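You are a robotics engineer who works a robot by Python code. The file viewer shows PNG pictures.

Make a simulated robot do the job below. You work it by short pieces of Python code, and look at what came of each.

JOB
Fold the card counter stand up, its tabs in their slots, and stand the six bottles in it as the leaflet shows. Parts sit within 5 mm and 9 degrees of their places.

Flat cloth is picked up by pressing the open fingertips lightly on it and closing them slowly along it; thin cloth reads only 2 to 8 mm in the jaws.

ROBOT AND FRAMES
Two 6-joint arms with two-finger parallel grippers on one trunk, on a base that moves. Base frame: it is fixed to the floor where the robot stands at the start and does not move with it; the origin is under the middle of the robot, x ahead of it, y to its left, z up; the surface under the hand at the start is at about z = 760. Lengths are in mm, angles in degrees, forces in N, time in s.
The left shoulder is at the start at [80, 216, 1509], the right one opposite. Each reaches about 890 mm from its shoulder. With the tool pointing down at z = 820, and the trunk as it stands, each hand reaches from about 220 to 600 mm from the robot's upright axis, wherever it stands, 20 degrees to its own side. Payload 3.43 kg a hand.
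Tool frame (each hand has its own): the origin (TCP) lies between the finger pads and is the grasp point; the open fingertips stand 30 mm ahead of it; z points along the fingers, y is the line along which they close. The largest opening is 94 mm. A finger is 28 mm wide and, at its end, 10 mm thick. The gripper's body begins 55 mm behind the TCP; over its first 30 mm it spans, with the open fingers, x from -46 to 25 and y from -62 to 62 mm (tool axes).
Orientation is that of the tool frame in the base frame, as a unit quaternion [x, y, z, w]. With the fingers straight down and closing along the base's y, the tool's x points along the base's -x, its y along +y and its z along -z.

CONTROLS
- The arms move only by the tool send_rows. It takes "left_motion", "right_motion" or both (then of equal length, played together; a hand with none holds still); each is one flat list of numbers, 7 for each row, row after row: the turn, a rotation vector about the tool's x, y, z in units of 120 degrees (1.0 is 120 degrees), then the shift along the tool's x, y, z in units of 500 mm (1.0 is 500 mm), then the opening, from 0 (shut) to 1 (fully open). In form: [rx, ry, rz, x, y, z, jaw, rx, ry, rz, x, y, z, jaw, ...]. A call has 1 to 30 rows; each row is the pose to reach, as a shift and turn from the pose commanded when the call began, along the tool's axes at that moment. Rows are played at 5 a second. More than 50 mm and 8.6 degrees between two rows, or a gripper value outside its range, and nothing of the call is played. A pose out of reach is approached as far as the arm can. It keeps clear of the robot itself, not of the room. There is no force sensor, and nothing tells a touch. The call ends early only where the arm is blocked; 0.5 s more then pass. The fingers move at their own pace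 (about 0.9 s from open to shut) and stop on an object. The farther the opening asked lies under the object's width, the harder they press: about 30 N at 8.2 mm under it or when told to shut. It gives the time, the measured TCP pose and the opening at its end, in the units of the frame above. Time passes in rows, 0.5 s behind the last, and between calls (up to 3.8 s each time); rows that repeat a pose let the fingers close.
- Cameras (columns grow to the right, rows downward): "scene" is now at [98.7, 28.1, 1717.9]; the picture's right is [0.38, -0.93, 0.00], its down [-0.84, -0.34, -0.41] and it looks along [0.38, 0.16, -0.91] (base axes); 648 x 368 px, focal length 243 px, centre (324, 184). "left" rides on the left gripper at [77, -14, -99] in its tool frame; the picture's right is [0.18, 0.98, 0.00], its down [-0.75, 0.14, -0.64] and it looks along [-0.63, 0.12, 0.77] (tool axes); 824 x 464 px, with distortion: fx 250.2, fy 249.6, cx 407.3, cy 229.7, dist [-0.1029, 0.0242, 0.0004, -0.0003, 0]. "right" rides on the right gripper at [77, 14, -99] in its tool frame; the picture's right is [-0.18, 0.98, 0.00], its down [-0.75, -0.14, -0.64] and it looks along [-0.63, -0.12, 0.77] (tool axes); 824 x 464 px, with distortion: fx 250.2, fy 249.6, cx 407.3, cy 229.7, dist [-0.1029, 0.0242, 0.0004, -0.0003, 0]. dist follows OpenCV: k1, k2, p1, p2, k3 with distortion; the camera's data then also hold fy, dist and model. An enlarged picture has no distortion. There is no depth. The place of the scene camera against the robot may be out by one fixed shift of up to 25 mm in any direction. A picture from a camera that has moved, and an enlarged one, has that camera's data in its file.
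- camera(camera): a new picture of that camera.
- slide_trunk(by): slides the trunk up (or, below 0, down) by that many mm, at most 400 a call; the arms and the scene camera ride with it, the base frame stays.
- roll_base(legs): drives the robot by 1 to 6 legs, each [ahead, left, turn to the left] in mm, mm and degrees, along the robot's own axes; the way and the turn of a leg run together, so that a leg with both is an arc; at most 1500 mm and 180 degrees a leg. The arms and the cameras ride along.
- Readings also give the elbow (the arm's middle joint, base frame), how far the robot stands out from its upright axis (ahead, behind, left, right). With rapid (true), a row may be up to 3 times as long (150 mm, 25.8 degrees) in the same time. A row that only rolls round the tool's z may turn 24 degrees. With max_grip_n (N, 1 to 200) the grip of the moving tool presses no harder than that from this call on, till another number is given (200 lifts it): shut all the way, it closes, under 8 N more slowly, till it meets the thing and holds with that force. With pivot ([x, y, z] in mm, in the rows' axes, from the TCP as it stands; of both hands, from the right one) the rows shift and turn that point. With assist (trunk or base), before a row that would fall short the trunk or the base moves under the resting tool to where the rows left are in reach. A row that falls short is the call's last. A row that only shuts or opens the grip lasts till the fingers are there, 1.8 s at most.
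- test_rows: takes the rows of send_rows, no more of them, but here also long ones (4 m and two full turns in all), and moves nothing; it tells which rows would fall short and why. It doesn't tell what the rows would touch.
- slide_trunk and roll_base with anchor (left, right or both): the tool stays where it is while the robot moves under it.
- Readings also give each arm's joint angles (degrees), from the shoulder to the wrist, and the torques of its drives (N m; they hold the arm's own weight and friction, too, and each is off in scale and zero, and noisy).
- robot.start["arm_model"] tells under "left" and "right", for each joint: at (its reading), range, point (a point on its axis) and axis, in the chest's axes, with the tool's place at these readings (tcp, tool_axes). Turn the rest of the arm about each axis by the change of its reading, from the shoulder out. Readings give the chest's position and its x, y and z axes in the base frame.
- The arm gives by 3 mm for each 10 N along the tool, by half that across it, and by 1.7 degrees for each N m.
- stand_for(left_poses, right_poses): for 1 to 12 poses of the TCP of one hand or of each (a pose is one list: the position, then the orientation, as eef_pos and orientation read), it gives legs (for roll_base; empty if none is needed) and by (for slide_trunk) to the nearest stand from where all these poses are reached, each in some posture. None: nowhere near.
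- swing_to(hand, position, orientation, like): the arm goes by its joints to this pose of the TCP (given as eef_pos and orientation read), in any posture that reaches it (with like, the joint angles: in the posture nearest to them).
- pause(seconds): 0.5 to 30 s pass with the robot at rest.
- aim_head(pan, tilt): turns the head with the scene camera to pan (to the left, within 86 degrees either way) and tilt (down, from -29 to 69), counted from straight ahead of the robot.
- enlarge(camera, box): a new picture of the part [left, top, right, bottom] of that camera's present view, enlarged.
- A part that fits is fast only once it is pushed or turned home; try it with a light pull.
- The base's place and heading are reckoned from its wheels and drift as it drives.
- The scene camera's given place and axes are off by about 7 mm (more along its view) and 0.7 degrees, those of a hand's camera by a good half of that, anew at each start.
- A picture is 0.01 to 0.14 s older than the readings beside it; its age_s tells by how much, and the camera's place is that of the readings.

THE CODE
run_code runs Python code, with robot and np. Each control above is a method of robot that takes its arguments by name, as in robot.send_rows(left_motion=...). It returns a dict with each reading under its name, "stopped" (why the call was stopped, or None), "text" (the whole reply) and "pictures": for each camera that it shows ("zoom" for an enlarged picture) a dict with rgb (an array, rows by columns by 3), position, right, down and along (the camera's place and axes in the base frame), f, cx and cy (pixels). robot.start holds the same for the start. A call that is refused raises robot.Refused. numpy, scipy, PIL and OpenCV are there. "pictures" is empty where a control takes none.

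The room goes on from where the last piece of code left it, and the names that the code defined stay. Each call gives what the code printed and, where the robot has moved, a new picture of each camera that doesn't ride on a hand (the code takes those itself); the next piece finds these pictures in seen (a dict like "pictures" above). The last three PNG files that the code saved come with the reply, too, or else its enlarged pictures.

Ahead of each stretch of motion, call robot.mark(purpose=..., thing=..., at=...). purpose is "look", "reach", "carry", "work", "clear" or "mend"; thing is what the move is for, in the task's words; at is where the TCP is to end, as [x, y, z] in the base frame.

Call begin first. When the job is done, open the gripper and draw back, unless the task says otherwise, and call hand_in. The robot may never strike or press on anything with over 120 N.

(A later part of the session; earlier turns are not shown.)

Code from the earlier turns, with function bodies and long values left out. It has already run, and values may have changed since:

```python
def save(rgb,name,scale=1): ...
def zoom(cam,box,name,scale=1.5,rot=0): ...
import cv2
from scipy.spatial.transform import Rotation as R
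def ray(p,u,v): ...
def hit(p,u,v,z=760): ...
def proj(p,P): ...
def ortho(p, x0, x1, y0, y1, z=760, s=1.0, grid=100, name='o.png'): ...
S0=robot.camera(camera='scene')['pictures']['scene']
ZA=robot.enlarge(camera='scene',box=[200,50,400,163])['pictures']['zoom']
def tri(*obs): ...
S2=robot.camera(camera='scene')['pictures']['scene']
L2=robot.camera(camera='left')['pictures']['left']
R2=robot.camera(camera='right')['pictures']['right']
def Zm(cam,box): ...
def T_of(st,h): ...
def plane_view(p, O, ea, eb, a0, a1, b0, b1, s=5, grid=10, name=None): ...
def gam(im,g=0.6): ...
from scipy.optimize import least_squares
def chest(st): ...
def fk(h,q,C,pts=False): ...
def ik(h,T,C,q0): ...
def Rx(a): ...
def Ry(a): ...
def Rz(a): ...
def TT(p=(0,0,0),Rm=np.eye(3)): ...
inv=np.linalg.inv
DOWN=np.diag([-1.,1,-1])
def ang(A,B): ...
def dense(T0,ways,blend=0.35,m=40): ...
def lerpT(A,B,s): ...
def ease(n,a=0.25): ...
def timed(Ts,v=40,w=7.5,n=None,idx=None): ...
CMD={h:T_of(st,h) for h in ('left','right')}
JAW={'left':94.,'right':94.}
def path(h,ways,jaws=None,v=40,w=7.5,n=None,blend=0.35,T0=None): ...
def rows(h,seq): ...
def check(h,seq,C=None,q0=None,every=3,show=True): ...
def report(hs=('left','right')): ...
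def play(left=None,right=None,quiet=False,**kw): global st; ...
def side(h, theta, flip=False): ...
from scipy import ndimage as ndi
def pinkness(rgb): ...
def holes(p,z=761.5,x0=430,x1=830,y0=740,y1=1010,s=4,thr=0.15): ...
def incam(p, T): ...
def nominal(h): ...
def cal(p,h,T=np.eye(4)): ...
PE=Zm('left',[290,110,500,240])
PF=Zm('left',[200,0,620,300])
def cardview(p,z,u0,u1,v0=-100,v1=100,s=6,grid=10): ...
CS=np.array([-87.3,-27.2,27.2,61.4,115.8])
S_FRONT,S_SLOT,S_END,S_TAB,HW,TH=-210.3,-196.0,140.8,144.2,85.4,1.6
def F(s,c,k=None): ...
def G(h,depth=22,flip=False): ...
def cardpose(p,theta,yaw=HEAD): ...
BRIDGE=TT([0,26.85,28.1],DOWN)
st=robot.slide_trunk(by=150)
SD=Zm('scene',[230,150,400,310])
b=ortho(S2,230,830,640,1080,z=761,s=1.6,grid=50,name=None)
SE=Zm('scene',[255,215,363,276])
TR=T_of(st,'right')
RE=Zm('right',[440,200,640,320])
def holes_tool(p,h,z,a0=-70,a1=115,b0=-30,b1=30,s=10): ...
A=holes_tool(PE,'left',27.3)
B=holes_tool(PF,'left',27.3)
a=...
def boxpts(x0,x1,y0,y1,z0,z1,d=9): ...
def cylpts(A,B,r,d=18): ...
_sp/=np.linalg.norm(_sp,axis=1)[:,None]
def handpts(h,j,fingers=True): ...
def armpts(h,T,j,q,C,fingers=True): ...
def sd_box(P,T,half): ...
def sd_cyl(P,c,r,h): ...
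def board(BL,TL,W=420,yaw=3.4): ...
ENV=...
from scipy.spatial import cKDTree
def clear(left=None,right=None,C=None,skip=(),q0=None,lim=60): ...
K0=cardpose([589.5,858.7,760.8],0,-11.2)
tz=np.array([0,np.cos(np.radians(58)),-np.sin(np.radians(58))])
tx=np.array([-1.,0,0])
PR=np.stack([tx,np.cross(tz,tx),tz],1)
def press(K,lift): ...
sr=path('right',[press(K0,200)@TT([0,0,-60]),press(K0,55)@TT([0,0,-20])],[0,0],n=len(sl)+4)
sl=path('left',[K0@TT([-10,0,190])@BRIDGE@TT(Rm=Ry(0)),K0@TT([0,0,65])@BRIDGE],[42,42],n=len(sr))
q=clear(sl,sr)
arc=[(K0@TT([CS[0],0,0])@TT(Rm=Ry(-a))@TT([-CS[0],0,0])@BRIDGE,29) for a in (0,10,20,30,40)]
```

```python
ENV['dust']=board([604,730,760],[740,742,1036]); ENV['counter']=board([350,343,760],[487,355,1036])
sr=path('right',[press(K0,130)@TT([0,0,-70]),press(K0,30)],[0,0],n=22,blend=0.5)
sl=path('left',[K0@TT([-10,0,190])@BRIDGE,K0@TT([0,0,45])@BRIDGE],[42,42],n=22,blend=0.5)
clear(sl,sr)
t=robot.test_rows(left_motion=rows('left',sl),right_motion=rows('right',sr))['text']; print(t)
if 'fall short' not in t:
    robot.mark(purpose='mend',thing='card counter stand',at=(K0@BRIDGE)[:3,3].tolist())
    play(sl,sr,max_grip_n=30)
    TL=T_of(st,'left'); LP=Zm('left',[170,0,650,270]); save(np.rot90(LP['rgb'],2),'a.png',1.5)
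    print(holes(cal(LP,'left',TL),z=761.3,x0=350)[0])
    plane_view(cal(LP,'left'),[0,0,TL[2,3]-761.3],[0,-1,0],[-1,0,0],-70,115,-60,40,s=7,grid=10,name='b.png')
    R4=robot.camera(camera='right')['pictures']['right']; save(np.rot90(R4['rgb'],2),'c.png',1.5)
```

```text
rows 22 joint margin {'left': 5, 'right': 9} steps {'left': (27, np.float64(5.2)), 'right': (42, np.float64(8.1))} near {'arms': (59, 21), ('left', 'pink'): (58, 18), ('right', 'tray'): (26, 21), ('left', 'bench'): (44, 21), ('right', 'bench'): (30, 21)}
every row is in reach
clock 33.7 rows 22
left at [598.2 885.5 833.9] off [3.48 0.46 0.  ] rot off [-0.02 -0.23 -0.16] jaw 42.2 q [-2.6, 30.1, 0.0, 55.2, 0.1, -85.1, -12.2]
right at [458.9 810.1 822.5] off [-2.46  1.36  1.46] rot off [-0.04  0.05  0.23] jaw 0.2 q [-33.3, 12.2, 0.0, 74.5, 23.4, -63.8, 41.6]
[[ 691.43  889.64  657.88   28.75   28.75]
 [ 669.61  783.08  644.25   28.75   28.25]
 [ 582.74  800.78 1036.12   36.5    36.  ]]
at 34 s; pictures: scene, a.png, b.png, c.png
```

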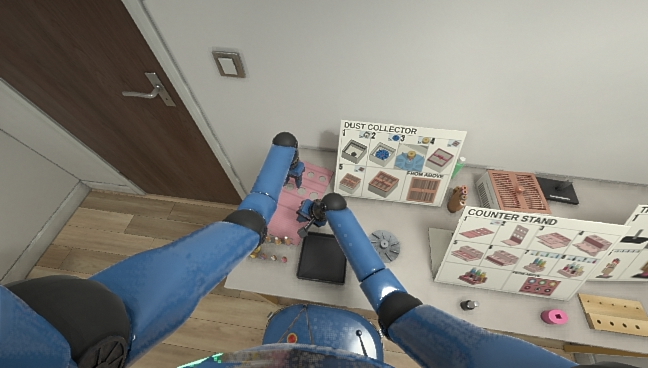

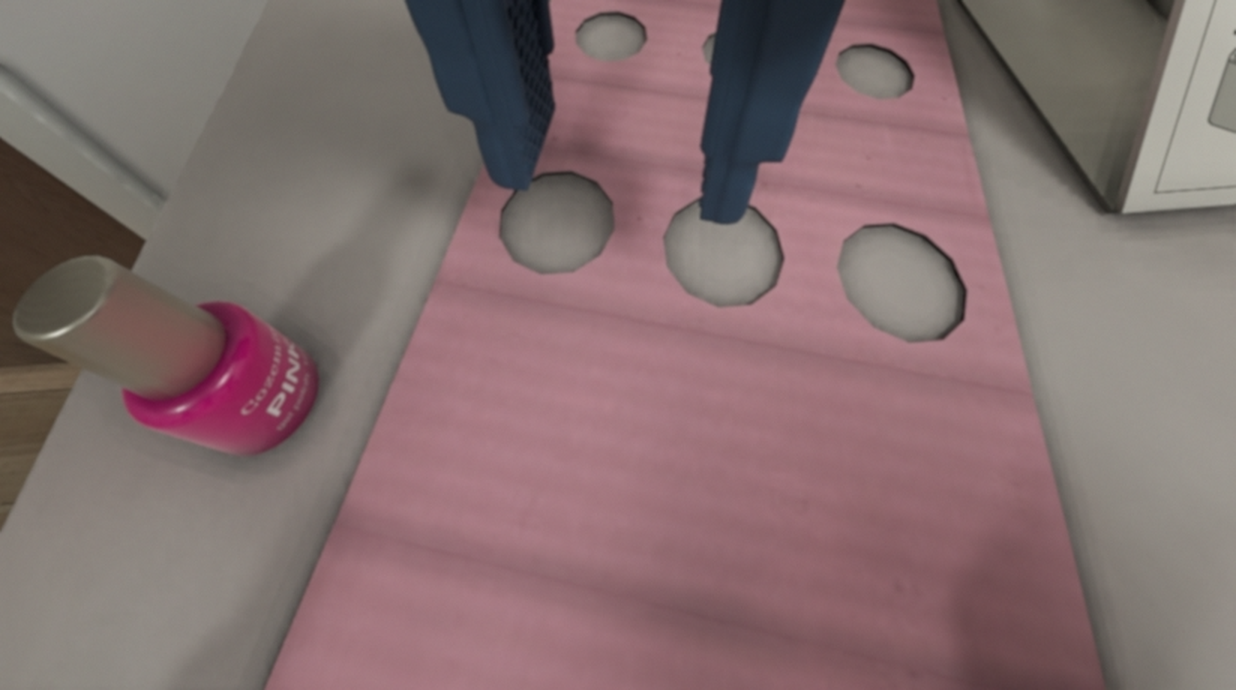

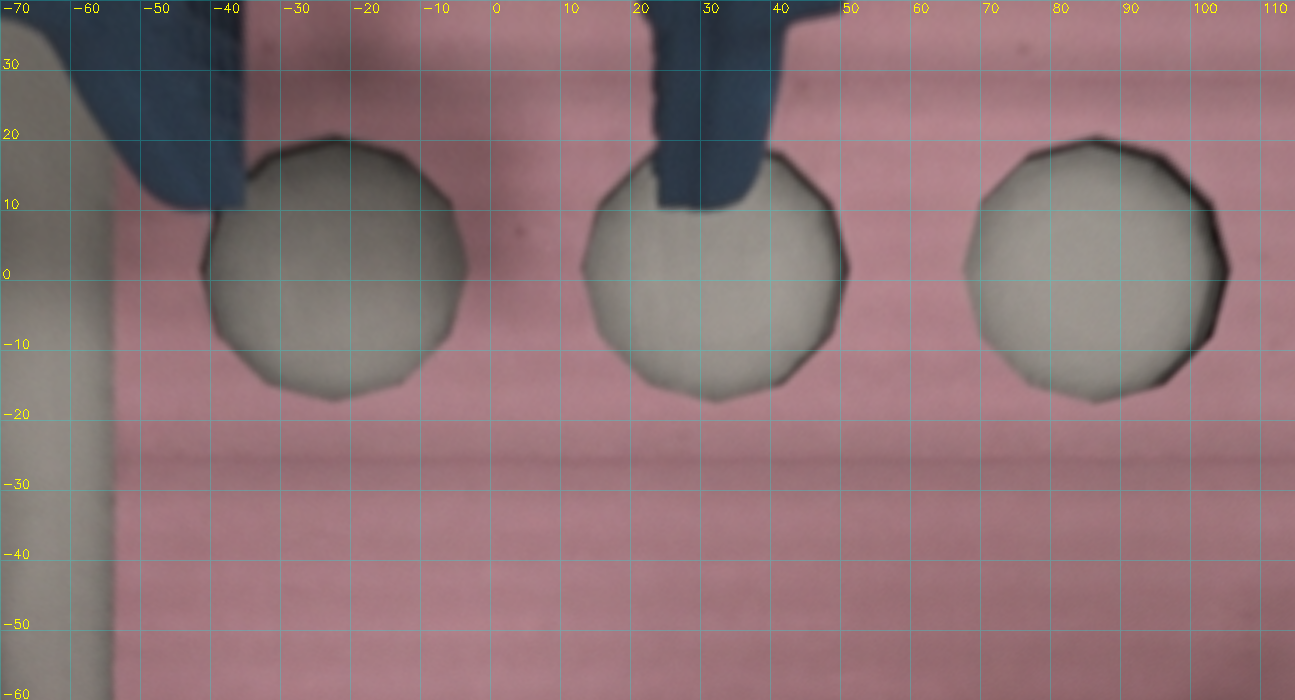

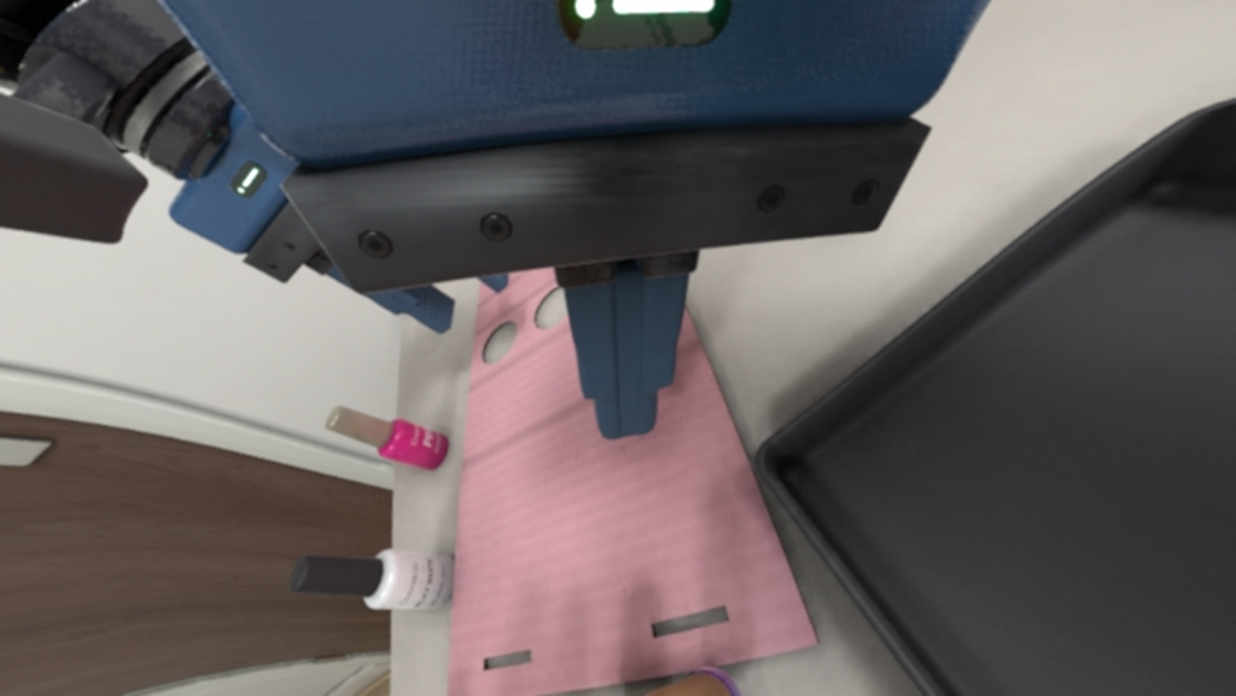

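```python
tq0={h:np.array(st[h+'_joint torques']) for h in CMD}
T=CMD['left']@TT([-1.2,-4.6,0],Rz(0.1))
sl=path('left',[T@TT([0,0,30]),T@TT([0,0,45.5])],n=6)
sr=path('right',[press(K0,-3.0)],n=6)
robot.mark(purpose='mend',thing='card counter stand',at=sl[-1][0][:3,3].tolist())
play(sl,sr)
for h in CMD: print(h,np.array(st[h+'_joint torques'])-tq0[h])
LP=Zm('left',[290,110,500,240])
plane_view(cal(LP,'left'),[0,0,27.3],[0,-1,0],[-1,0,0],-65,65,-35,30,s=10,grid=10,name='b.png')
RP=Zm('right',[280,60,540,240]); save(np.rot90(RP['rgb'],2),'c.png',1.2)
```

```text
clock 35.2 rows 6
left at [596.8 879.9 790.1] off [ 1.8  -0.39  1.7 ] rot off [-0.02 -0.23 -0.06] jaw 42.2 q [-3.1, 33.7, 0.0, 40.6, 0.1, -74.1, -11.8]
right at [461.6 809.2 793.1] off [0.24 0.46 5.06] rot off [ 0.31 -0.1   0.2 ] jaw 0.2 q [-33.0, 13.9, 0.0, 66.5, 25.0, -58.0, 38.3]
left [ 0.34 -0.21  0.05 -0.41 -0.09  0.05 -0.01]
right [ 0.06 -2.95 -0.11 -3.01 -0.42 -0.45 -0.02]
at 35 s; pictures: scene, b.png, c.png
```

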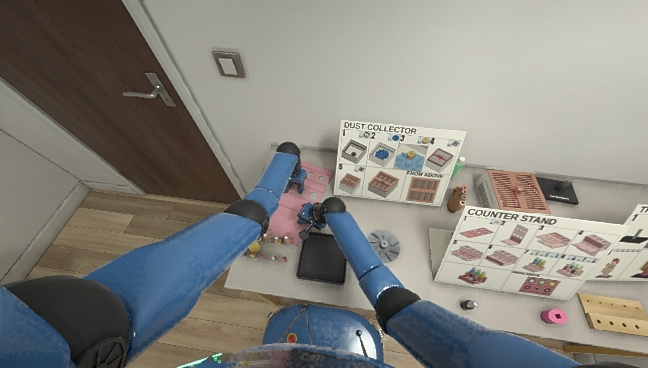

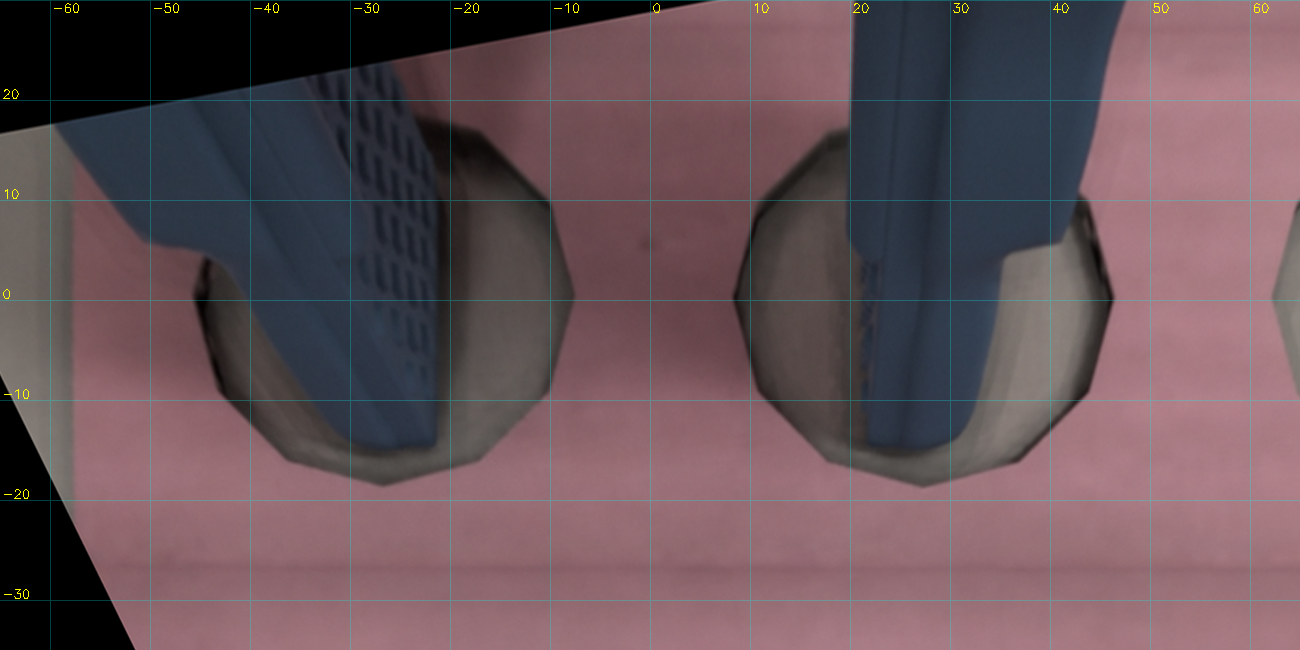

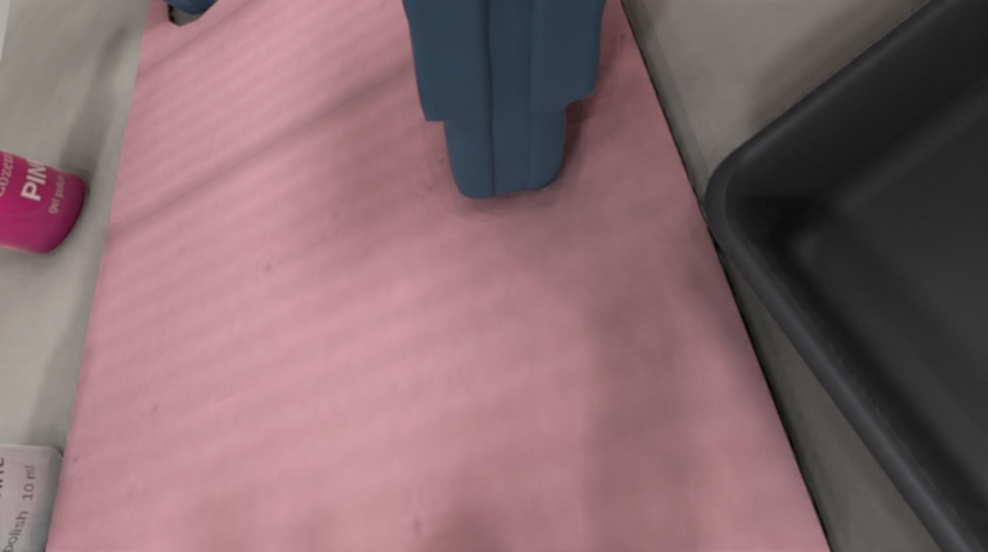

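```python
Tt=CMD['left']@TT([0,-0.5,0.7]); T=Tt@TT([0,0,1.3])
KL=Tt@inv(BRIDGE)
def hinge(K,a): return K@TT([CS[0],0,0])@TT(Rm=Ry(-a))@TT([-CS[0],0,0])
robot.mark(purpose='work',thing='card counter stand: back wall up',at=(hinge(KL,30)@BRIDGE)[:3,3].tolist())
play([(T,41),(T,0),(T,0)],max_grip_n=8)
print(np.array(st['left_joint torques'])-tq0['left'])
if 26<st['left_gripper_width']<31:
    play([(hinge(KL,a)@BRIDGE,0) for a in 30*ease(10)])
print(st['left_joint torques'],st['right_joint torques'])
LP=Zm('left',[200,0,620,300]); save(np.rot90(LP['rgb'],2),'a.png',1.2)
plane_view(cal(LP,'left'),[0,0,27.3],[0,-1,0],[-1,0,0],-80,130,-110,110,s=4,grid=10,name='b.png');
SP=Zm('scene',[230,140,400,270]); save(SP['rgb'],'c.png',2)
```

```text
clock 37.9 rows 3
left at [597.5 879.2 789.7] off [ 2.6 -0.6  3.3] rot off [-0.01 -0.11 -0.18] jaw 28.8 q [-3.2, 34.1, 0.0, 39.7, 0.0, -73.7, -11.8]
[-0.68 -1.52  0.12 -2.22  0.01  0.02  0.09]
clock 40.2 rows 10
left at [572.1 885.  828.2] off [2.45 0.15 0.61] rot off [-0.05 -0.16 -0.11] jaw 28.8 q [0.6, 8.0, 0.0, 81.8, 9.0, -60.9, -17.9]
[-0.7, 11.14, -0.27, 8.75, 0.36, 0.44, 0.05] [1.63, 10.56, -2.47, 3.55, -0.42, 0.04, 0.3]
at 40 s; pictures: scene, a.png, b.png, c.png
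```

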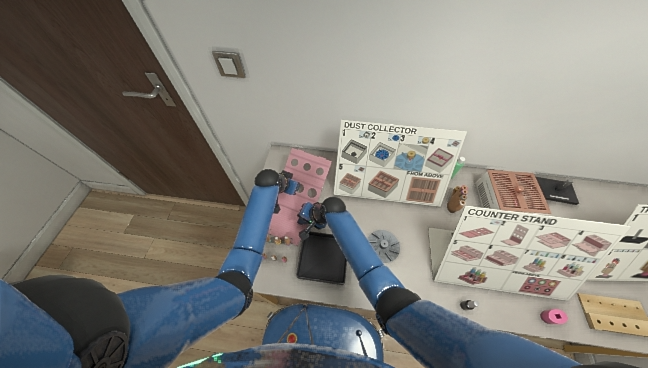

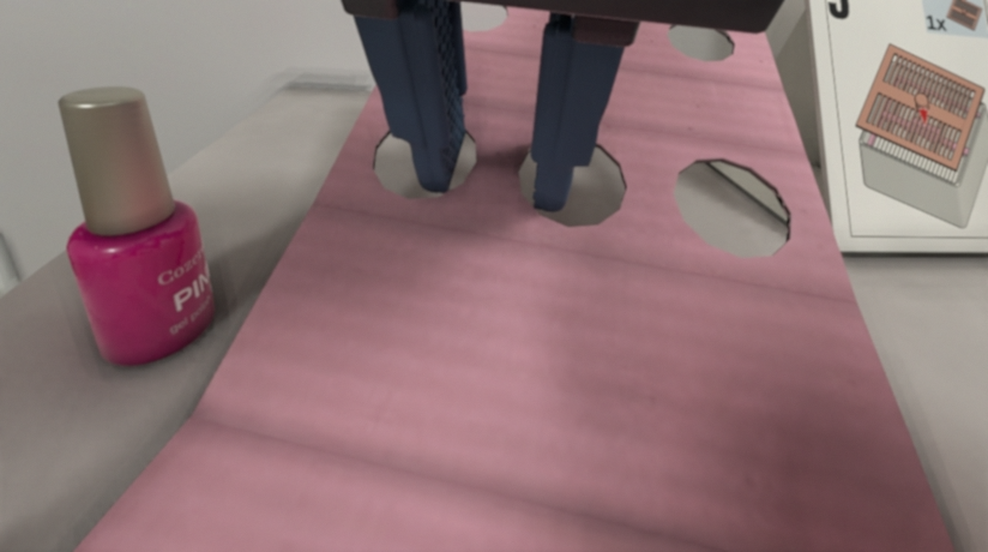

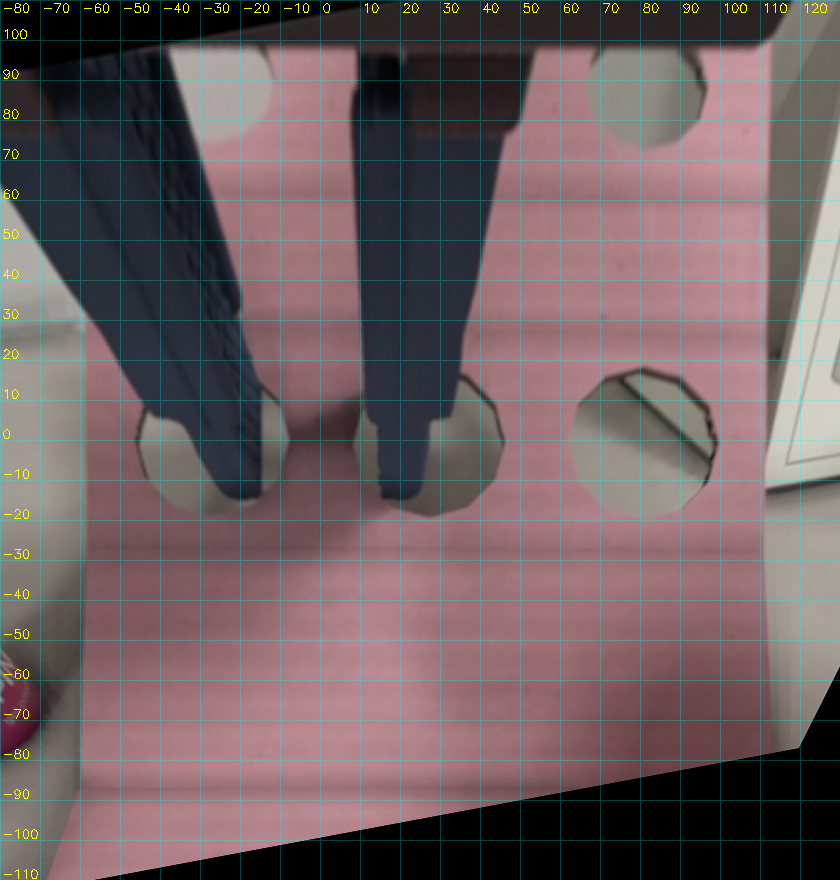

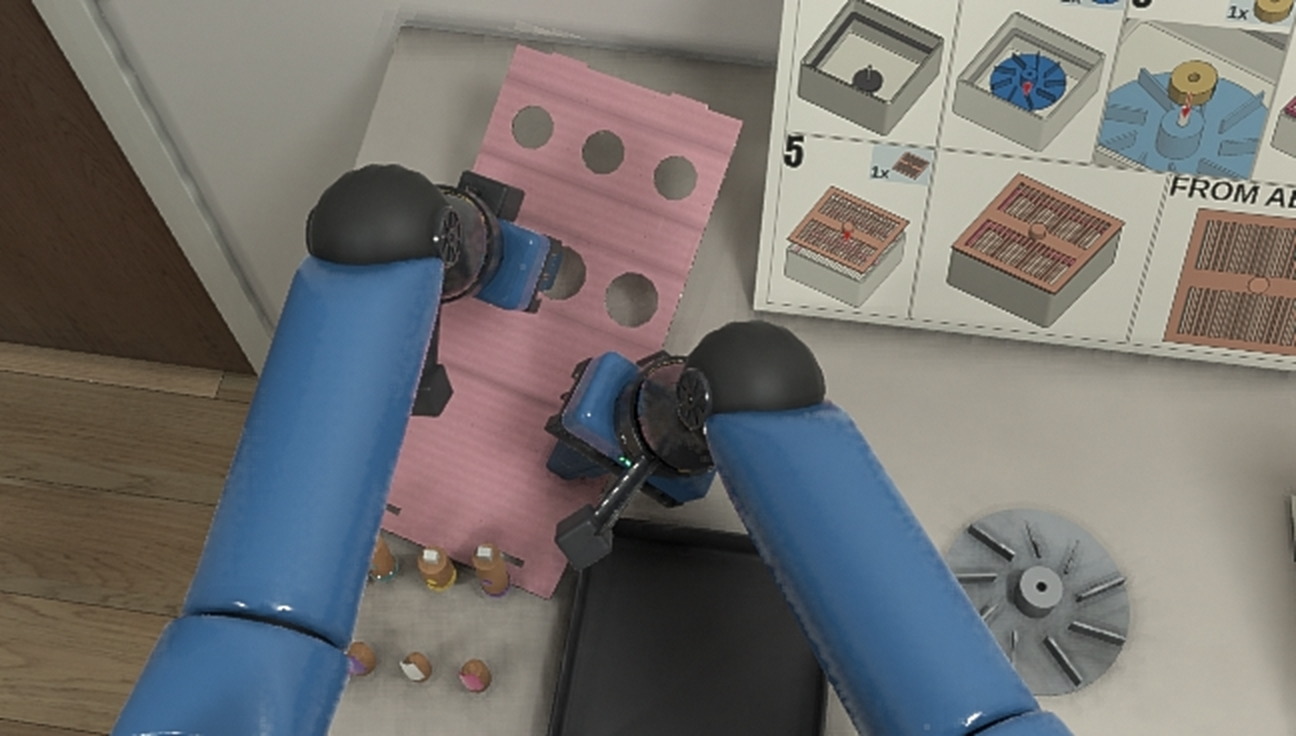

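```python
BND=np.r_[S_FRONT,CS,S_END]
def model_edges(step=3.0):
    E=[]  # (panel, s, v, ds, dv) with (ds,dv) pointing out of the card
    def seg(k,a,b,nrm,trim=1.5):
        a=np.array(a,float);b=np.array(b,float);L=np.linalg.norm(b-a); n=max(1,int((L-2*trim)/step)+1)
        for t in (np.linspace(trim/L,1-trim/L,n) if n>1 else [0.5]): p=a+(b-a)*t; E.append((k,p[0],p[1],nrm[0],nrm[1]))
    for k in range(6):
        for g in (1,-1): seg(k,(BND[k],g*HW),(BND[k+1],g*HW),(0,g),2)
    seg(0,(S_FRONT,-HW),(S_FRONT,HW),(-1,0))
    for a,b in ((-HW,-58.8),(-31.2,31.2),(58.8,HW)): seg(5,(S_END,a),(S_END,b),(1,0),2)
    for g in (1,-1):
        seg(5,(S_TAB,g*31.2),(S_TAB,g*58.8),(1,0),2)
        seg(0,(S_SLOT-2.25,g*30),(S_SLOT-2.25,g*60),(1,0),2); seg(0,(S_SLOT+2.25,g*30),(S_SLOT+2.25,g*60),(-1,0),2)
    for k,s0,r in ((2,0,18.9),(4,88.6,15.0)):
        for v0 in (-54.3,0,54.3):
            for i in range(12):
                a,b,m=np.radians([30*i,30*i+30,30*i+15])
                seg(k,(s0+r*np.cos(a),v0+r*np.sin(a)),(s0+r*np.cos(b),v0+r*np.sin(b)),(-np.cos(m),-np.sin(m)),2.5)
    return np.array(E)
ME=model_edges()
def frames(K,c): return [K@F(0,c,k) for k in range(6)]
def edge_pts(K,c,cam,E=None,off=0):
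    E=ME if E is None else E; P=np.zeros((len(E),3))
    for k,T in enumerate(frames(K,c)):
        m=E[:,0]==k; w=np.sign((cam-T[:3,3])@T[:3,2])*TH/2
        P[m]=np.stack([E[m,1]+off*E[m,3],E[m,2]+off*E[m,4],np.full(m.sum(),w)],1)@T[:3,:3].T+T[:3,3]
    return P
def oncard(k,s,v):
    ok=(s>BND[k])&(s<BND[k+1])&(np.abs(v)<HW)
    if k in (2,4):
        s0,r=((0,18.4) if k==2 else (88.6,14.6))
        for v0 in (-54.3,0,54.3): ok&=np.hypot(s-s0,v-v0)>r
    return ok
def selfhid(K,c,cam,P,pk,behind=False):
    hid=np.zeros(len(P),bool)
    for k,T in enumerate(frames(K,c)):
        o=T[:3,:3].T@(cam-T[:3,3]); q=(P-T[:3,3])@T[:3,:3]; t=o[2]/(o[2]-q[:,2]+1e-12); X=o+(q-o)*t[:,None]
        hid|=(pk!=k)&((t>1) if behind else (t>0)&(t<0.995))&oncard(k,X[:,0],X[:,1])
    return hid
def overlay(p,K,c,name=None,scale=1.5,rot=0,E=None):
    im=cv2.resize(np.ascontiguousarray(p['rgb']).astype(np.uint8),None,fx=scale,fy=scale,interpolation=cv2.INTER_CUBIC)
    cam=np.array(p['position']); P=edge_pts(K,c,cam); hid=selfhid(K,c,cam,P,ME[:,0]); uv=(proj(p,P)+.5)*scale-.5
    for (u,v),hd in zip(uv,hid):
        if not hd and abs(u)<5000 and abs(v)<5000: cv2.circle(im,(int(round(u*16)),int(round(v*16))),20,(0,255,0),-1,cv2.LINE_AA,4)
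    if rot: im=np.ascontiguousarray(np.rot90(im,rot))
    if name: save(im,name)
    return im
def fitcard(ps,K,c,free=(0,1,2,3,4),pose_sig=(5,5),c_sig=15,search=(14,9,5,3,2.5),camsig=None,verbose=True):
    """ps: pictures with cameras in one frame; camsig: per picture None or (mm,deg) freedom"""
    K0_=K.copy(); c0=np.array(c,float); free=list(free); camsig=camsig or [None]*len(ps)
    maps=[]
    for p in ps:
        f=p['rgb'].astype(np.float32); rg=f[...,0]-f[...,1]; lum=f.mean(-1)
        maps.append((cv2.GaussianBlur(rg,(0,0),0.8),cv2.GaussianBlur(lum,(0,0),0.8),cv2.GaussianBlur(((rg/(lum+8)>0.12)&(f[...,0]>=f[...,2]-5)&(rg/(lum+8)<0.62)).astype(np.float32),(0,0),0.8)))
    groups=sorted({g[2] for g in camsig if g}); nx=6+len(free)+6*len(groups); x=np.zeros(nx)
    def unpack(x):
        K=K0_@TT(x[:3],R.from_rotvec(np.radians(x[3:6])).as_matrix()); c=c0.copy(); c[free]+=x[6:6+len(free)]; qs=[]
        for p,g in zip(ps,camsig):
            if g:
                o=6+len(free)+6*groups.index(g[2]); Rm=R.from_rotvec(np.radians(x[o+3:o+6])).as_matrix(); q=dict(p); q['position']=p['position']+x[o:o+3]
                for k in ('right','down','along'): q[k]=Rm@p[k]
                qs.append(q)
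            else: qs.append(p)
        return K,c,qs
    sig=np.r_[[pose_sig[0]]*3,[pose_sig[1]]*3,[c_sig]*len(free)]
    for gname in groups:
        g=[a for a in camsig if a and a[2]==gname][0]; sig=np.r_[sig,[g[0]]*3,[g[1]]*3]
    for W in search:
        K,c,qs=unpack(x); obs=[]
        for q,(rg,lum,pm) in zip(qs,maps):
            cam=np.array(q['position']); P=edge_pts(K,c,cam); uv=proj(q,P)
            Et=ME.copy(); Et[:,3],Et[:,4]=-ME[:,4],ME[:,3]
            tg=proj(q,edge_pts(K,c,cam,Et,0.3))-uv; ou=proj(q,edge_pts(K,c,cam,None,1.0))-uv
            n=np.stack([-tg[:,1],tg[:,0]],1); n/=np.linalg.norm(n,axis=1)[:,None]+1e-12; dpm=(n*ou).sum(1); n*=np.sign(dpm)[:,None]
            H_,W_=rg.shape; ok=(uv[:,0]>W+5)&(uv[:,0]<W_-W-5)&(uv[:,1]>W+5)&(uv[:,1]<H_-W-5)&~selfhid(K,c,cam,P,ME[:,0])&(np.abs(dpm)>0.12)
            ok&=~selfhid(K,c,cam,edge_pts(K,c,cam,None,1.5),ME[:,0],True)
            i=np.nonzero(ok)[0]
            if len(i)==0: obs.append((i,np.zeros((0,2)),np.zeros((0,2)))); continue
            t=np.arange(-W-2,W+2.01,0.25); XY=(uv[i,None]+t[None,:,None]*n[i,None]).astype(np.float32)
            pr=cv2.remap(rg,XY[...,0],XY[...,1],cv2.INTER_CUBIC); pp=cv2.remap(pm,XY[...,0],XY[...,1],cv2.INTER_LINEAR); pl=cv2.remap(lum,XY[...,0],XY[...,1],cv2.INTER_LINEAR)
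            g=(pr[:,:-8]-pr[:,8:])[:,4:-4]; tt=t[8:-8]; g=g*(pp[:,:-16]>0.6); j=np.argmax(g*np.exp(-(tt/W)**2*0.5),1); a=np.arange(len(i))
            good=(g[a,j]>7)&(j>0)&(j<len(tt)-1)
            obs.append((i[good],(uv[i]+tt[j][:,None]*n[i])[good],n[i][good]))
        def res(x):
            K,c,qs=unpack(x); r=[]
            for q,(i,tgt,n) in zip(qs,obs):
                if len(i): r.append(((proj(q,edge_pts(K,c,np.array(q['position']),ME[i]))-tgt)*n).sum(1))
            r=np.concatenate(r); sc=max(W/5,0.6)
            r=np.sign(r)*sc*np.sqrt(np.log1p((r/sc)**2))
            return np.r_[r,x/sig]
        s=least_squares(res,x,diff_step=None,x_scale=1.0); x=s.x
    K,c,qs=unpack(x); cov=np.linalg.inv(s.jac.T@s.jac); sd=np.sqrt(np.diag(cov))
    if verbose:
        print('fit: pose shift',x[:6],'sd',sd[:6]); print('  creases',c,'sd',sd[6:6+len(free)],'rms %.2f'%np.sqrt(np.mean(s.fun[:-nx]**2)),'pts/panel',[np.bincount(ME[o[0],0].astype(int),minlength=6).tolist() for o in obs])
        if groups: print('  cams',groups,x[6+len(free):])
    return K,c,qs
Ka,ca,_=fitcard([cal(LP,'left')],inv(BRIDGE),[30,0,0,0,0],free=(0,1,2,3))
robot.mark(purpose='mend',thing='card counter stand: deeper grip',at=(CMD['left']@TT([0,0,18]))[:3,3].tolist())
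play([(CMD['left'],39)])
LP2=Zm('left',[200,0,620,300])
Kb,cb,_=fitcard([cal(LP2,'left')],Ka,ca,free=(0,1,2,3),pose_sig=(10,10),search=(25,14,9,5,3,2.5))
overlay(cal(LP2,'left'),Kb,cb,'a.png',rot=2); print(Kb)
```

```text
fit: pose shift [-0.05 -0.25 -0.45  0.63 -1.02 -0.18] sd [0.11 0.11 0.1  0.13 0.27 0.06]
  creases [27.03  3.98 -1.16  1.23  0.  ] sd [1.08 0.46 0.74 1.21] rms 0.27 pts/panel [[8, 35, 90, 12, 26, 0]]
clock 40.9 rows 1
left at [572.4 885.1 829.3] off [2.75 0.25 1.71] rot off [-0.05 -0.16 -0.11] jaw 38.6 q [0.6, 7.9, 0.0, 82.1, 9.0, -61.1, -17.9]
fit: pose shift [  3.93   2.73  -2.88 -27.13   6.13 -15.18] sd [0.35 0.34 0.36 0.35 0.66 0.23]
  creases [  0.66   0.04 -10.38   1.23   0.  ] sd [ 0.56  0.86  4.8  15.  ] rms 0.38 pts/panel [[20, 20, 22, 4, 0, 0]]
[[ -0.96  -0.24  -0.15  -3.93]
 [ -0.28   0.86   0.43 -24.35]
 [  0.03   0.45  -0.89  31.33]
 [  0.     0.     0.     1.  ]]
at 41 s; pictures: scene, a.png
```

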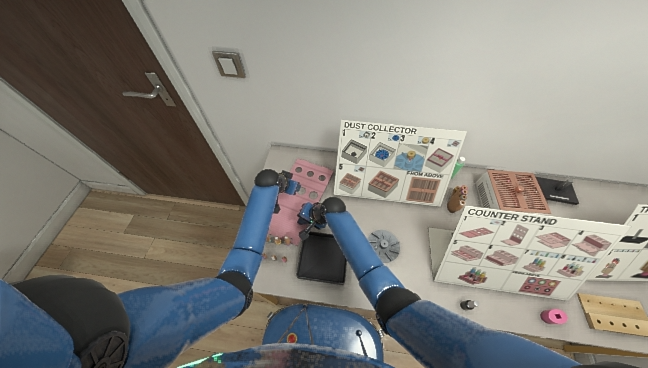

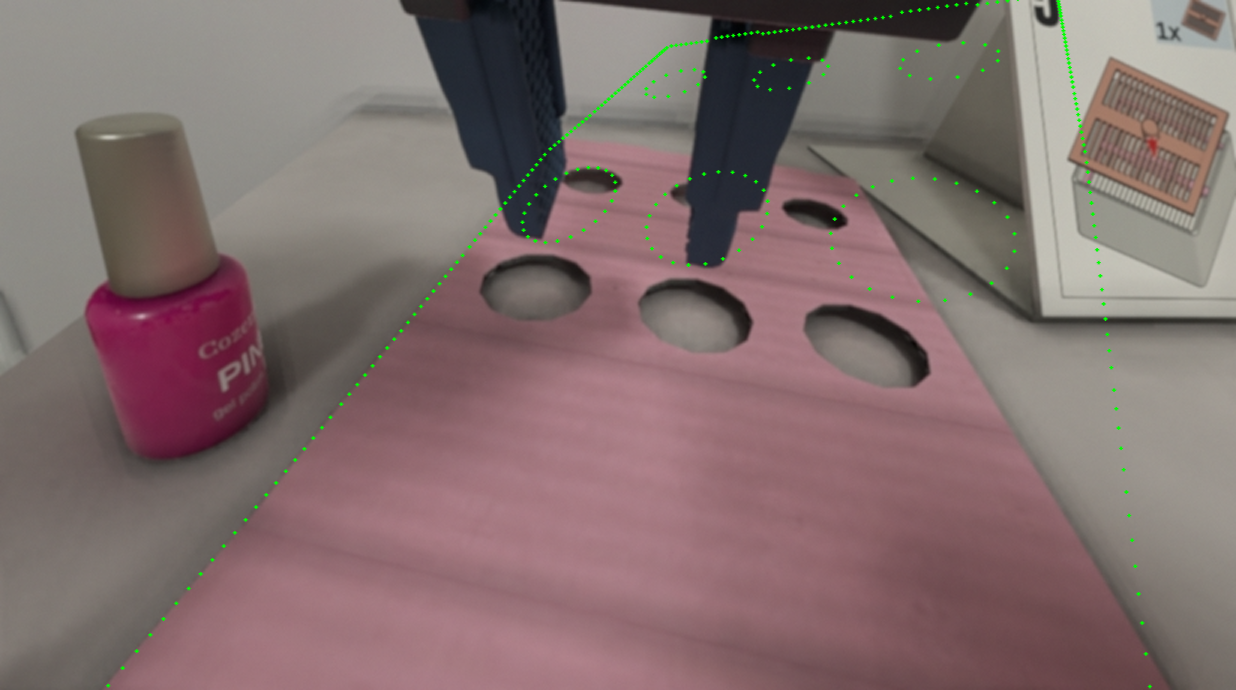

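```python
Kbase=inv(CMD['left'])@KL
for a0 in (2,5):
    Kb,cb,_=fitcard([cal(LP2,'left')],hinge(Kbase,a0),[a0,0,0,0,0],pose_sig=(5,5),search=(14,9,5,3,2.5))
overlay(cal(LP2,'left'),Kb,cb,'a.png',rot=2)
W=T_of(st,'left')@Kb
for s in (S_FRONT,*CS,S_END): print(s,(W@F(s,cb))[:3,3])
SP=Zm('scene',[230,140,400,270]); save(SP['rgb'],'c.png',2)
```

```text
fit: pose shift [-0.36  0.52  0.75  0.07  0.26  0.23] sd [0.16 0.08 0.1  0.08 0.24 0.06]
  creases [ 3.19 -0.88  0.12  0.3  -0.77] sd [1.06 0.43 0.7  1.03 1.28] rms 0.20 pts/panel [[8, 35, 106, 17, 45, 46]]
fit: pose shift [-0.44  0.52 -3.79  0.08  3.22  0.23] sd [0.16 0.08 0.11 0.08 0.24 0.06]
  creases [ 3.3  -0.83 -0.07  0.49 -0.85] sd [1.07 0.44 0.69 1.   1.28] rms 0.20 pts/panel [[8, 35, 106, 17, 45, 46]]
-210.3 [385.96 894.98 762.47]
-87.3 [506.62 871.14 761.35]
-27.2 [565.51 859.5  764.26]
27.2 [618.84 848.95 766.11]
61.4 [652.38 842.33 767.24]
115.8 [705.7  831.79 769.49]
140.8 [730.22 826.94 770.15]
at 41 s; pictures: a.png, c.png
```

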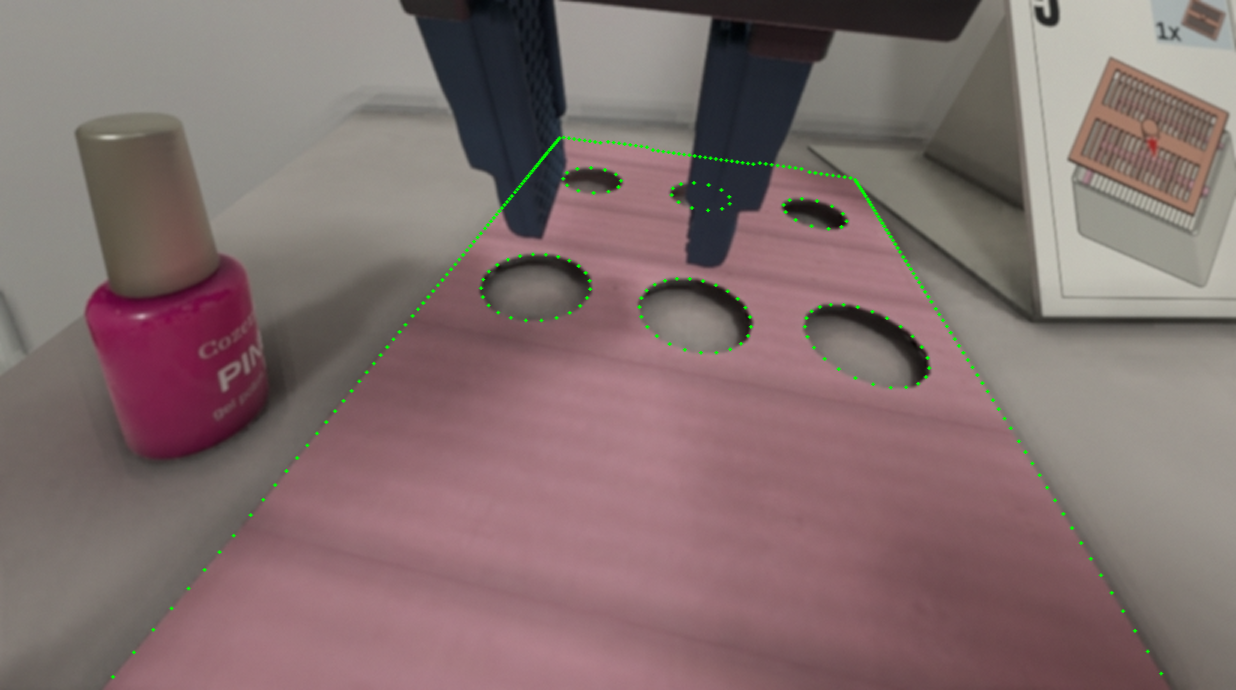

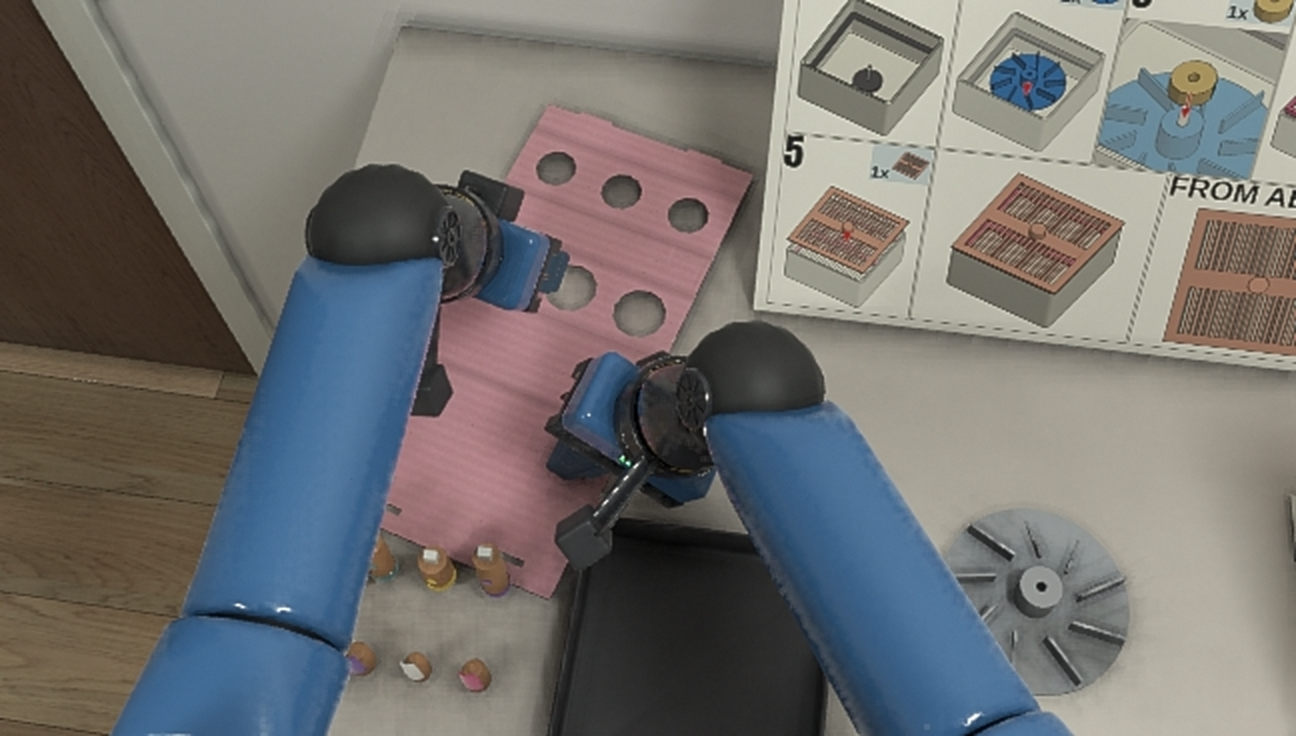

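```python
print(st['left_joint torques'],st['right_joint torques'])
# card pose in the commanded frame of the left hand
KW=CMD['left']@Kb
print(KW, KL)
tgt=KL@BRIDGE; Kin=inv(tgt)@KW; print('holes centre in target tool frame',Kin[:3,3])
tgt=tgt@TT([Kin[0,3]+0.2,Kin[1,3]+27.0,0])
sl=path('left',[tgt@TT([0,0,-16]),tgt@TT([0,0,-0.3])],[42,42],n=8,blend=[7])
clear(sl,None)
robot.mark(purpose='mend',thing='card counter stand: deeper grip',at=tgt[:3,3].tolist())
play(sl)
print(st['left_joint torques'])
LP=Zm('left',[200,0,620,300]); Kb2,cb2,_=fitcard([cal(LP,'left')],inv(CMD['left'])@KW,cb,free=(0,1,2,3)); print(Kb2)
overlay(cal(LP,'left'),Kb2,cb2,'a.png',rot=2);
```

```text
[-0.55, 10.59, -0.26, 8.23, -0.01, 0.53, 0.09] [1.46, 11.22, -2.38, 2.92, -0.34, -0.04, 0.22]
[[  0.98   0.19  -0.03 589.31]
 [ -0.19   0.98   0.   854.06]
 [  0.03   0.     1.   763.39]
 [  0.     0.     0.     1.  ]] [[  0.98   0.2    0.   589.64]
 [ -0.2    0.98   0.   853.47]
 [  0.     0.     1.   759.6 ]
 [  0.     0.     0.     1.  ]]
holes centre in target tool frame [  0.44 -26.33  24.31]
rows 8 joint margin {'left': 37, 'right': 58} steps {'left': (11, np.float64(5.1)), 'right': (0, np.float64(0.0))} near {('left', 'bench'): (-2, 7), ('left', 'fingers'): (50, 0), ('left', 'pink'): (35, 2), ('left', 'white'): (59, 0), ('right', 'bench'): (-3, 7), ('right', 'tray'): (16, 0), ('right', 'fingers'): (58, 7), 'arms': (34, 0)}
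clock 43.4 rows 8
left at [598.  879.4 790.4] off [ 3.6  -1.18  2.4 ] rot off [-0.11  0.01 -0.06] jaw 42.6 q [-3.1, 34.1, 0.0, 39.8, 0.1, -74.0, -11.9]
[-0.72, 16.84, -0.29, 6.65, -0.07, 0.4, 0.05]
fit: pose shift [ 0.11  0.28  0.15  0.02 -0.2  -0.07] sd [0.1  0.09 0.11 0.12 0.28 0.07]
  creases [ 3.28 -0.88 -0.64  1.85 -0.85] sd [1.3  0.47 0.77 1.43] rms 0.24 pts/panel [[7, 35, 89, 11, 23, 0]]
[[ -1.     0.     0.03  -0.3 ]
 [  0.     1.    -0.   -26.72]
 [ -0.03  -0.    -1.    24.45]
 [  0.     0.     0.     1.  ]]
at 43 s; pictures: scene, a.png
```

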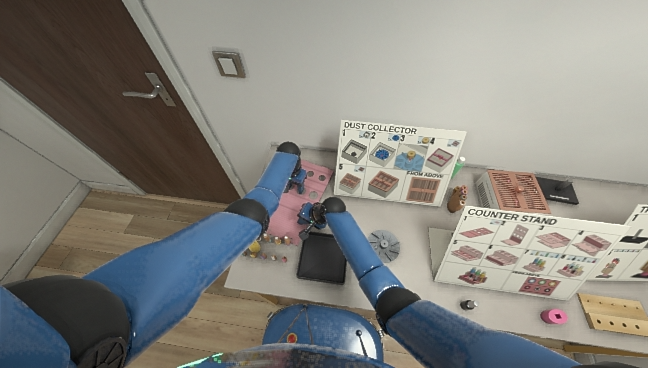

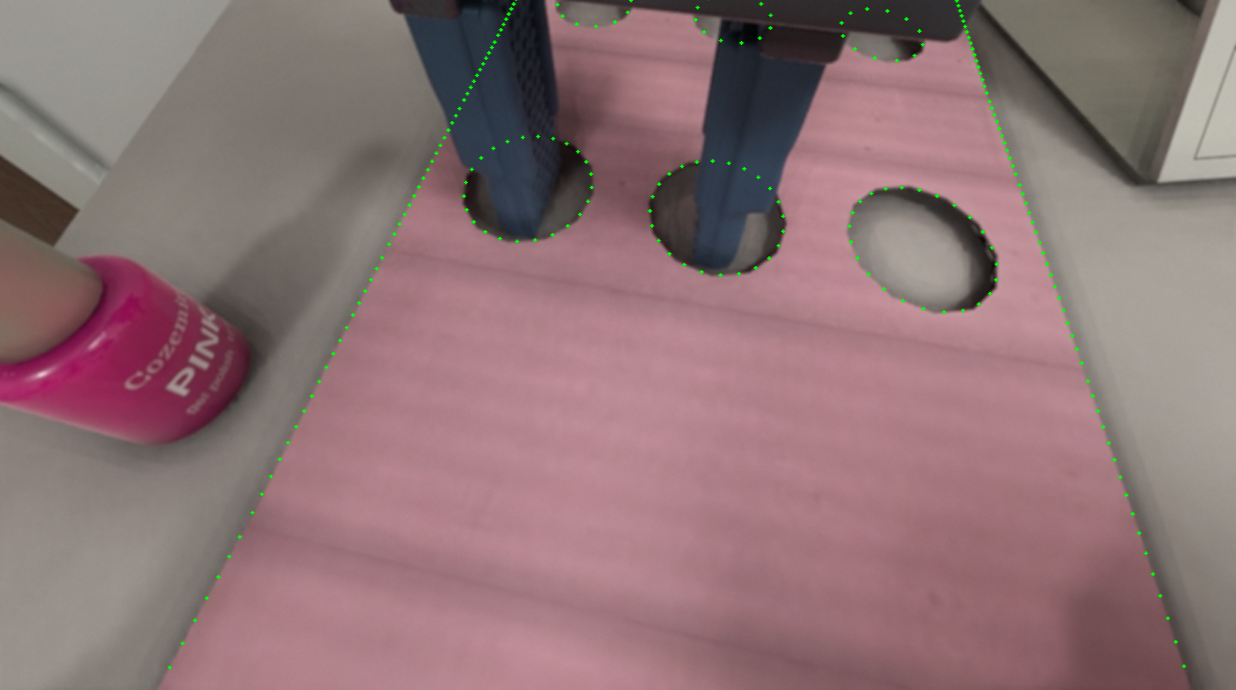

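```python
TR=T_of(st,'right'); RP=Zm('right',[380,0,600,160]); 
KWm=T_of(st,'left')@Kb2; Kbase_m=KWm@F(0,cb2,0)
plane_view(cal(RP,'right',TR),Kbase_m[:3,3],-Kbase_m[:3,1],Kbase_m[:3,0],-130,20,-230,-100,s=5,grid=10,name='a.png')
def cardpts(K,c,d=8):
    P=[]
    for k,T in enumerate(frames(K,c)):
        S_,V_=np.meshgrid(np.linspace(BND[k],BND[k+1]+(3.4 if k==5 else 0),max(2,int((BND[k+1]-BND[k])/d)+1)),np.linspace(-HW,HW,22))
        P.append(np.stack([S_.ravel(),V_.ravel(),0*S_.ravel()],1)@T[:3,:3].T+T[:3,3])
    return np.vstack(P)
def cardclear(Ks,c,other=None,h='right',lim=45):
    C=chest(st); out=[]; q=st[h+'_joint angles']
    for i,K in enumerate(Ks):
        P=cardpts(K,c); d={k:round(float(f(P).min())) for k,f in ENV.items()}; d={k:v for k,v in d.items() if v<lim}
        if other:
            T,j=other[min(i,len(other)-1)]; q,_,_=ik(h,T,C,q); d['hand']=round(cKDTree(P).query(armpts(h,T,j,q,C))[0].min())
        out.append(d)
    return out
GB=inv(Kb2); KC=CMD['left']@Kb2; cnow=[3,-0.5,0,0,0]
T2h=cardpose([575,790,1070],40)
ways=[KC@TT([16,-1,8]),KC@TT([22,-6,60]),cardpose([612,825,930],12,-6),T2h]
JAW['left']=0
sl=path('left',[K@GB for K in ways],v=20,w=4,blend=0.45)
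sl=[(CMD['left'],0)]*3+sl
sr=path('right',[CMD['right']@TT([0,0,-45]),TT([520,660,990],Rz(0)@side('right',140))@TT(Rm=Rx(-15)),T2h@G('right',-50)],[8,25,34],n=len(sl),blend=0.45)
clear(sl,sr)
for i,d in enumerate(cardclear([T@Kb2 for T,j in sl],cnow,sr)): print(i,d)
```

```text
rows 24 joint margin {'left': 15, 'right': 22} steps {'left': (20, np.float64(3.9)), 'right': (26, np.float64(9.6))} near {('left', 'bench'): (-2, 2), ('left', 'pink'): (46, 2), ('right', 'bench'): (3, 0), ('right', 'tray'): (16, 1), 'arms': (53, 0), ('right', 'counter'): (53, 18)}
0 {'bench': 0, 'tray': 1, 'fingers': -1, 'pink': 24, 'white': 5, 'dust': 32, 'hand': 4}
1 {'bench': 0, 'tray': 1, 'fingers': -1, 'pink': 24, 'white': 5, 'dust': 32, 'hand': 14}
2 {'bench': 0, 'tray': 1, 'fingers': -1, 'pink': 24, 'white': 5, 'dust': 32, 'hand': 33}
3 {'bench': 1, 'tray': 1, 'fingers': -2, 'pink': 24, 'white': 5, 'dust': 32, 'hand': 50}
4 {'bench': 4, 'tray': 1, 'fingers': -4, 'pink': 25, 'white': 6, 'dust': 31, 'hand': 65}
5 {'bench': 11, 'tray': 1, 'fingers': 2, 'pink': 25, 'white': 6, 'dust': 29, 'hand': 80}
6 {'bench': 26, 'tray': -1, 'fingers': 4, 'pink': 27, 'white': 8, 'dust': 26, 'hand': 89}
7 {'tray': 15, 'fingers': 5, 'pink': 29, 'white': 10, 'dust': 22, 'hand': 95}
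8 {'tray': 33, 'fingers': 7, 'pink': 32, 'white': 13, 'dust': 17, 'hand': 101}
9 {'fingers': 11, 'pink': 36, 'white': 19, 'dust': 13, 'hand': 108}
10 {'fingers': 23, 'pink': 42, 'white': 25, 'dust': 8, 'hand': 112}
11 {'fingers': 35, 'white': 36, 'dust': 3, 'hand': 111}
12 {'dust': -1, 'hand': 106}
13 {'dust': -2, 'hand': 99}
14 {'dust': -3, 'hand': 90}
15 {'dust': -2, 'hand': 73}
16 {'dust': 8, 'hand': 57}
17 {'dust': 31, 'hand': 43}
18 {'hand': 32}
19 {'hand': 27}
20 {'hand': 24}
21 {'hand': 23}
22 {'hand': 25}
23 {'hand': 26}
at 43 s; pictures: a.png
```

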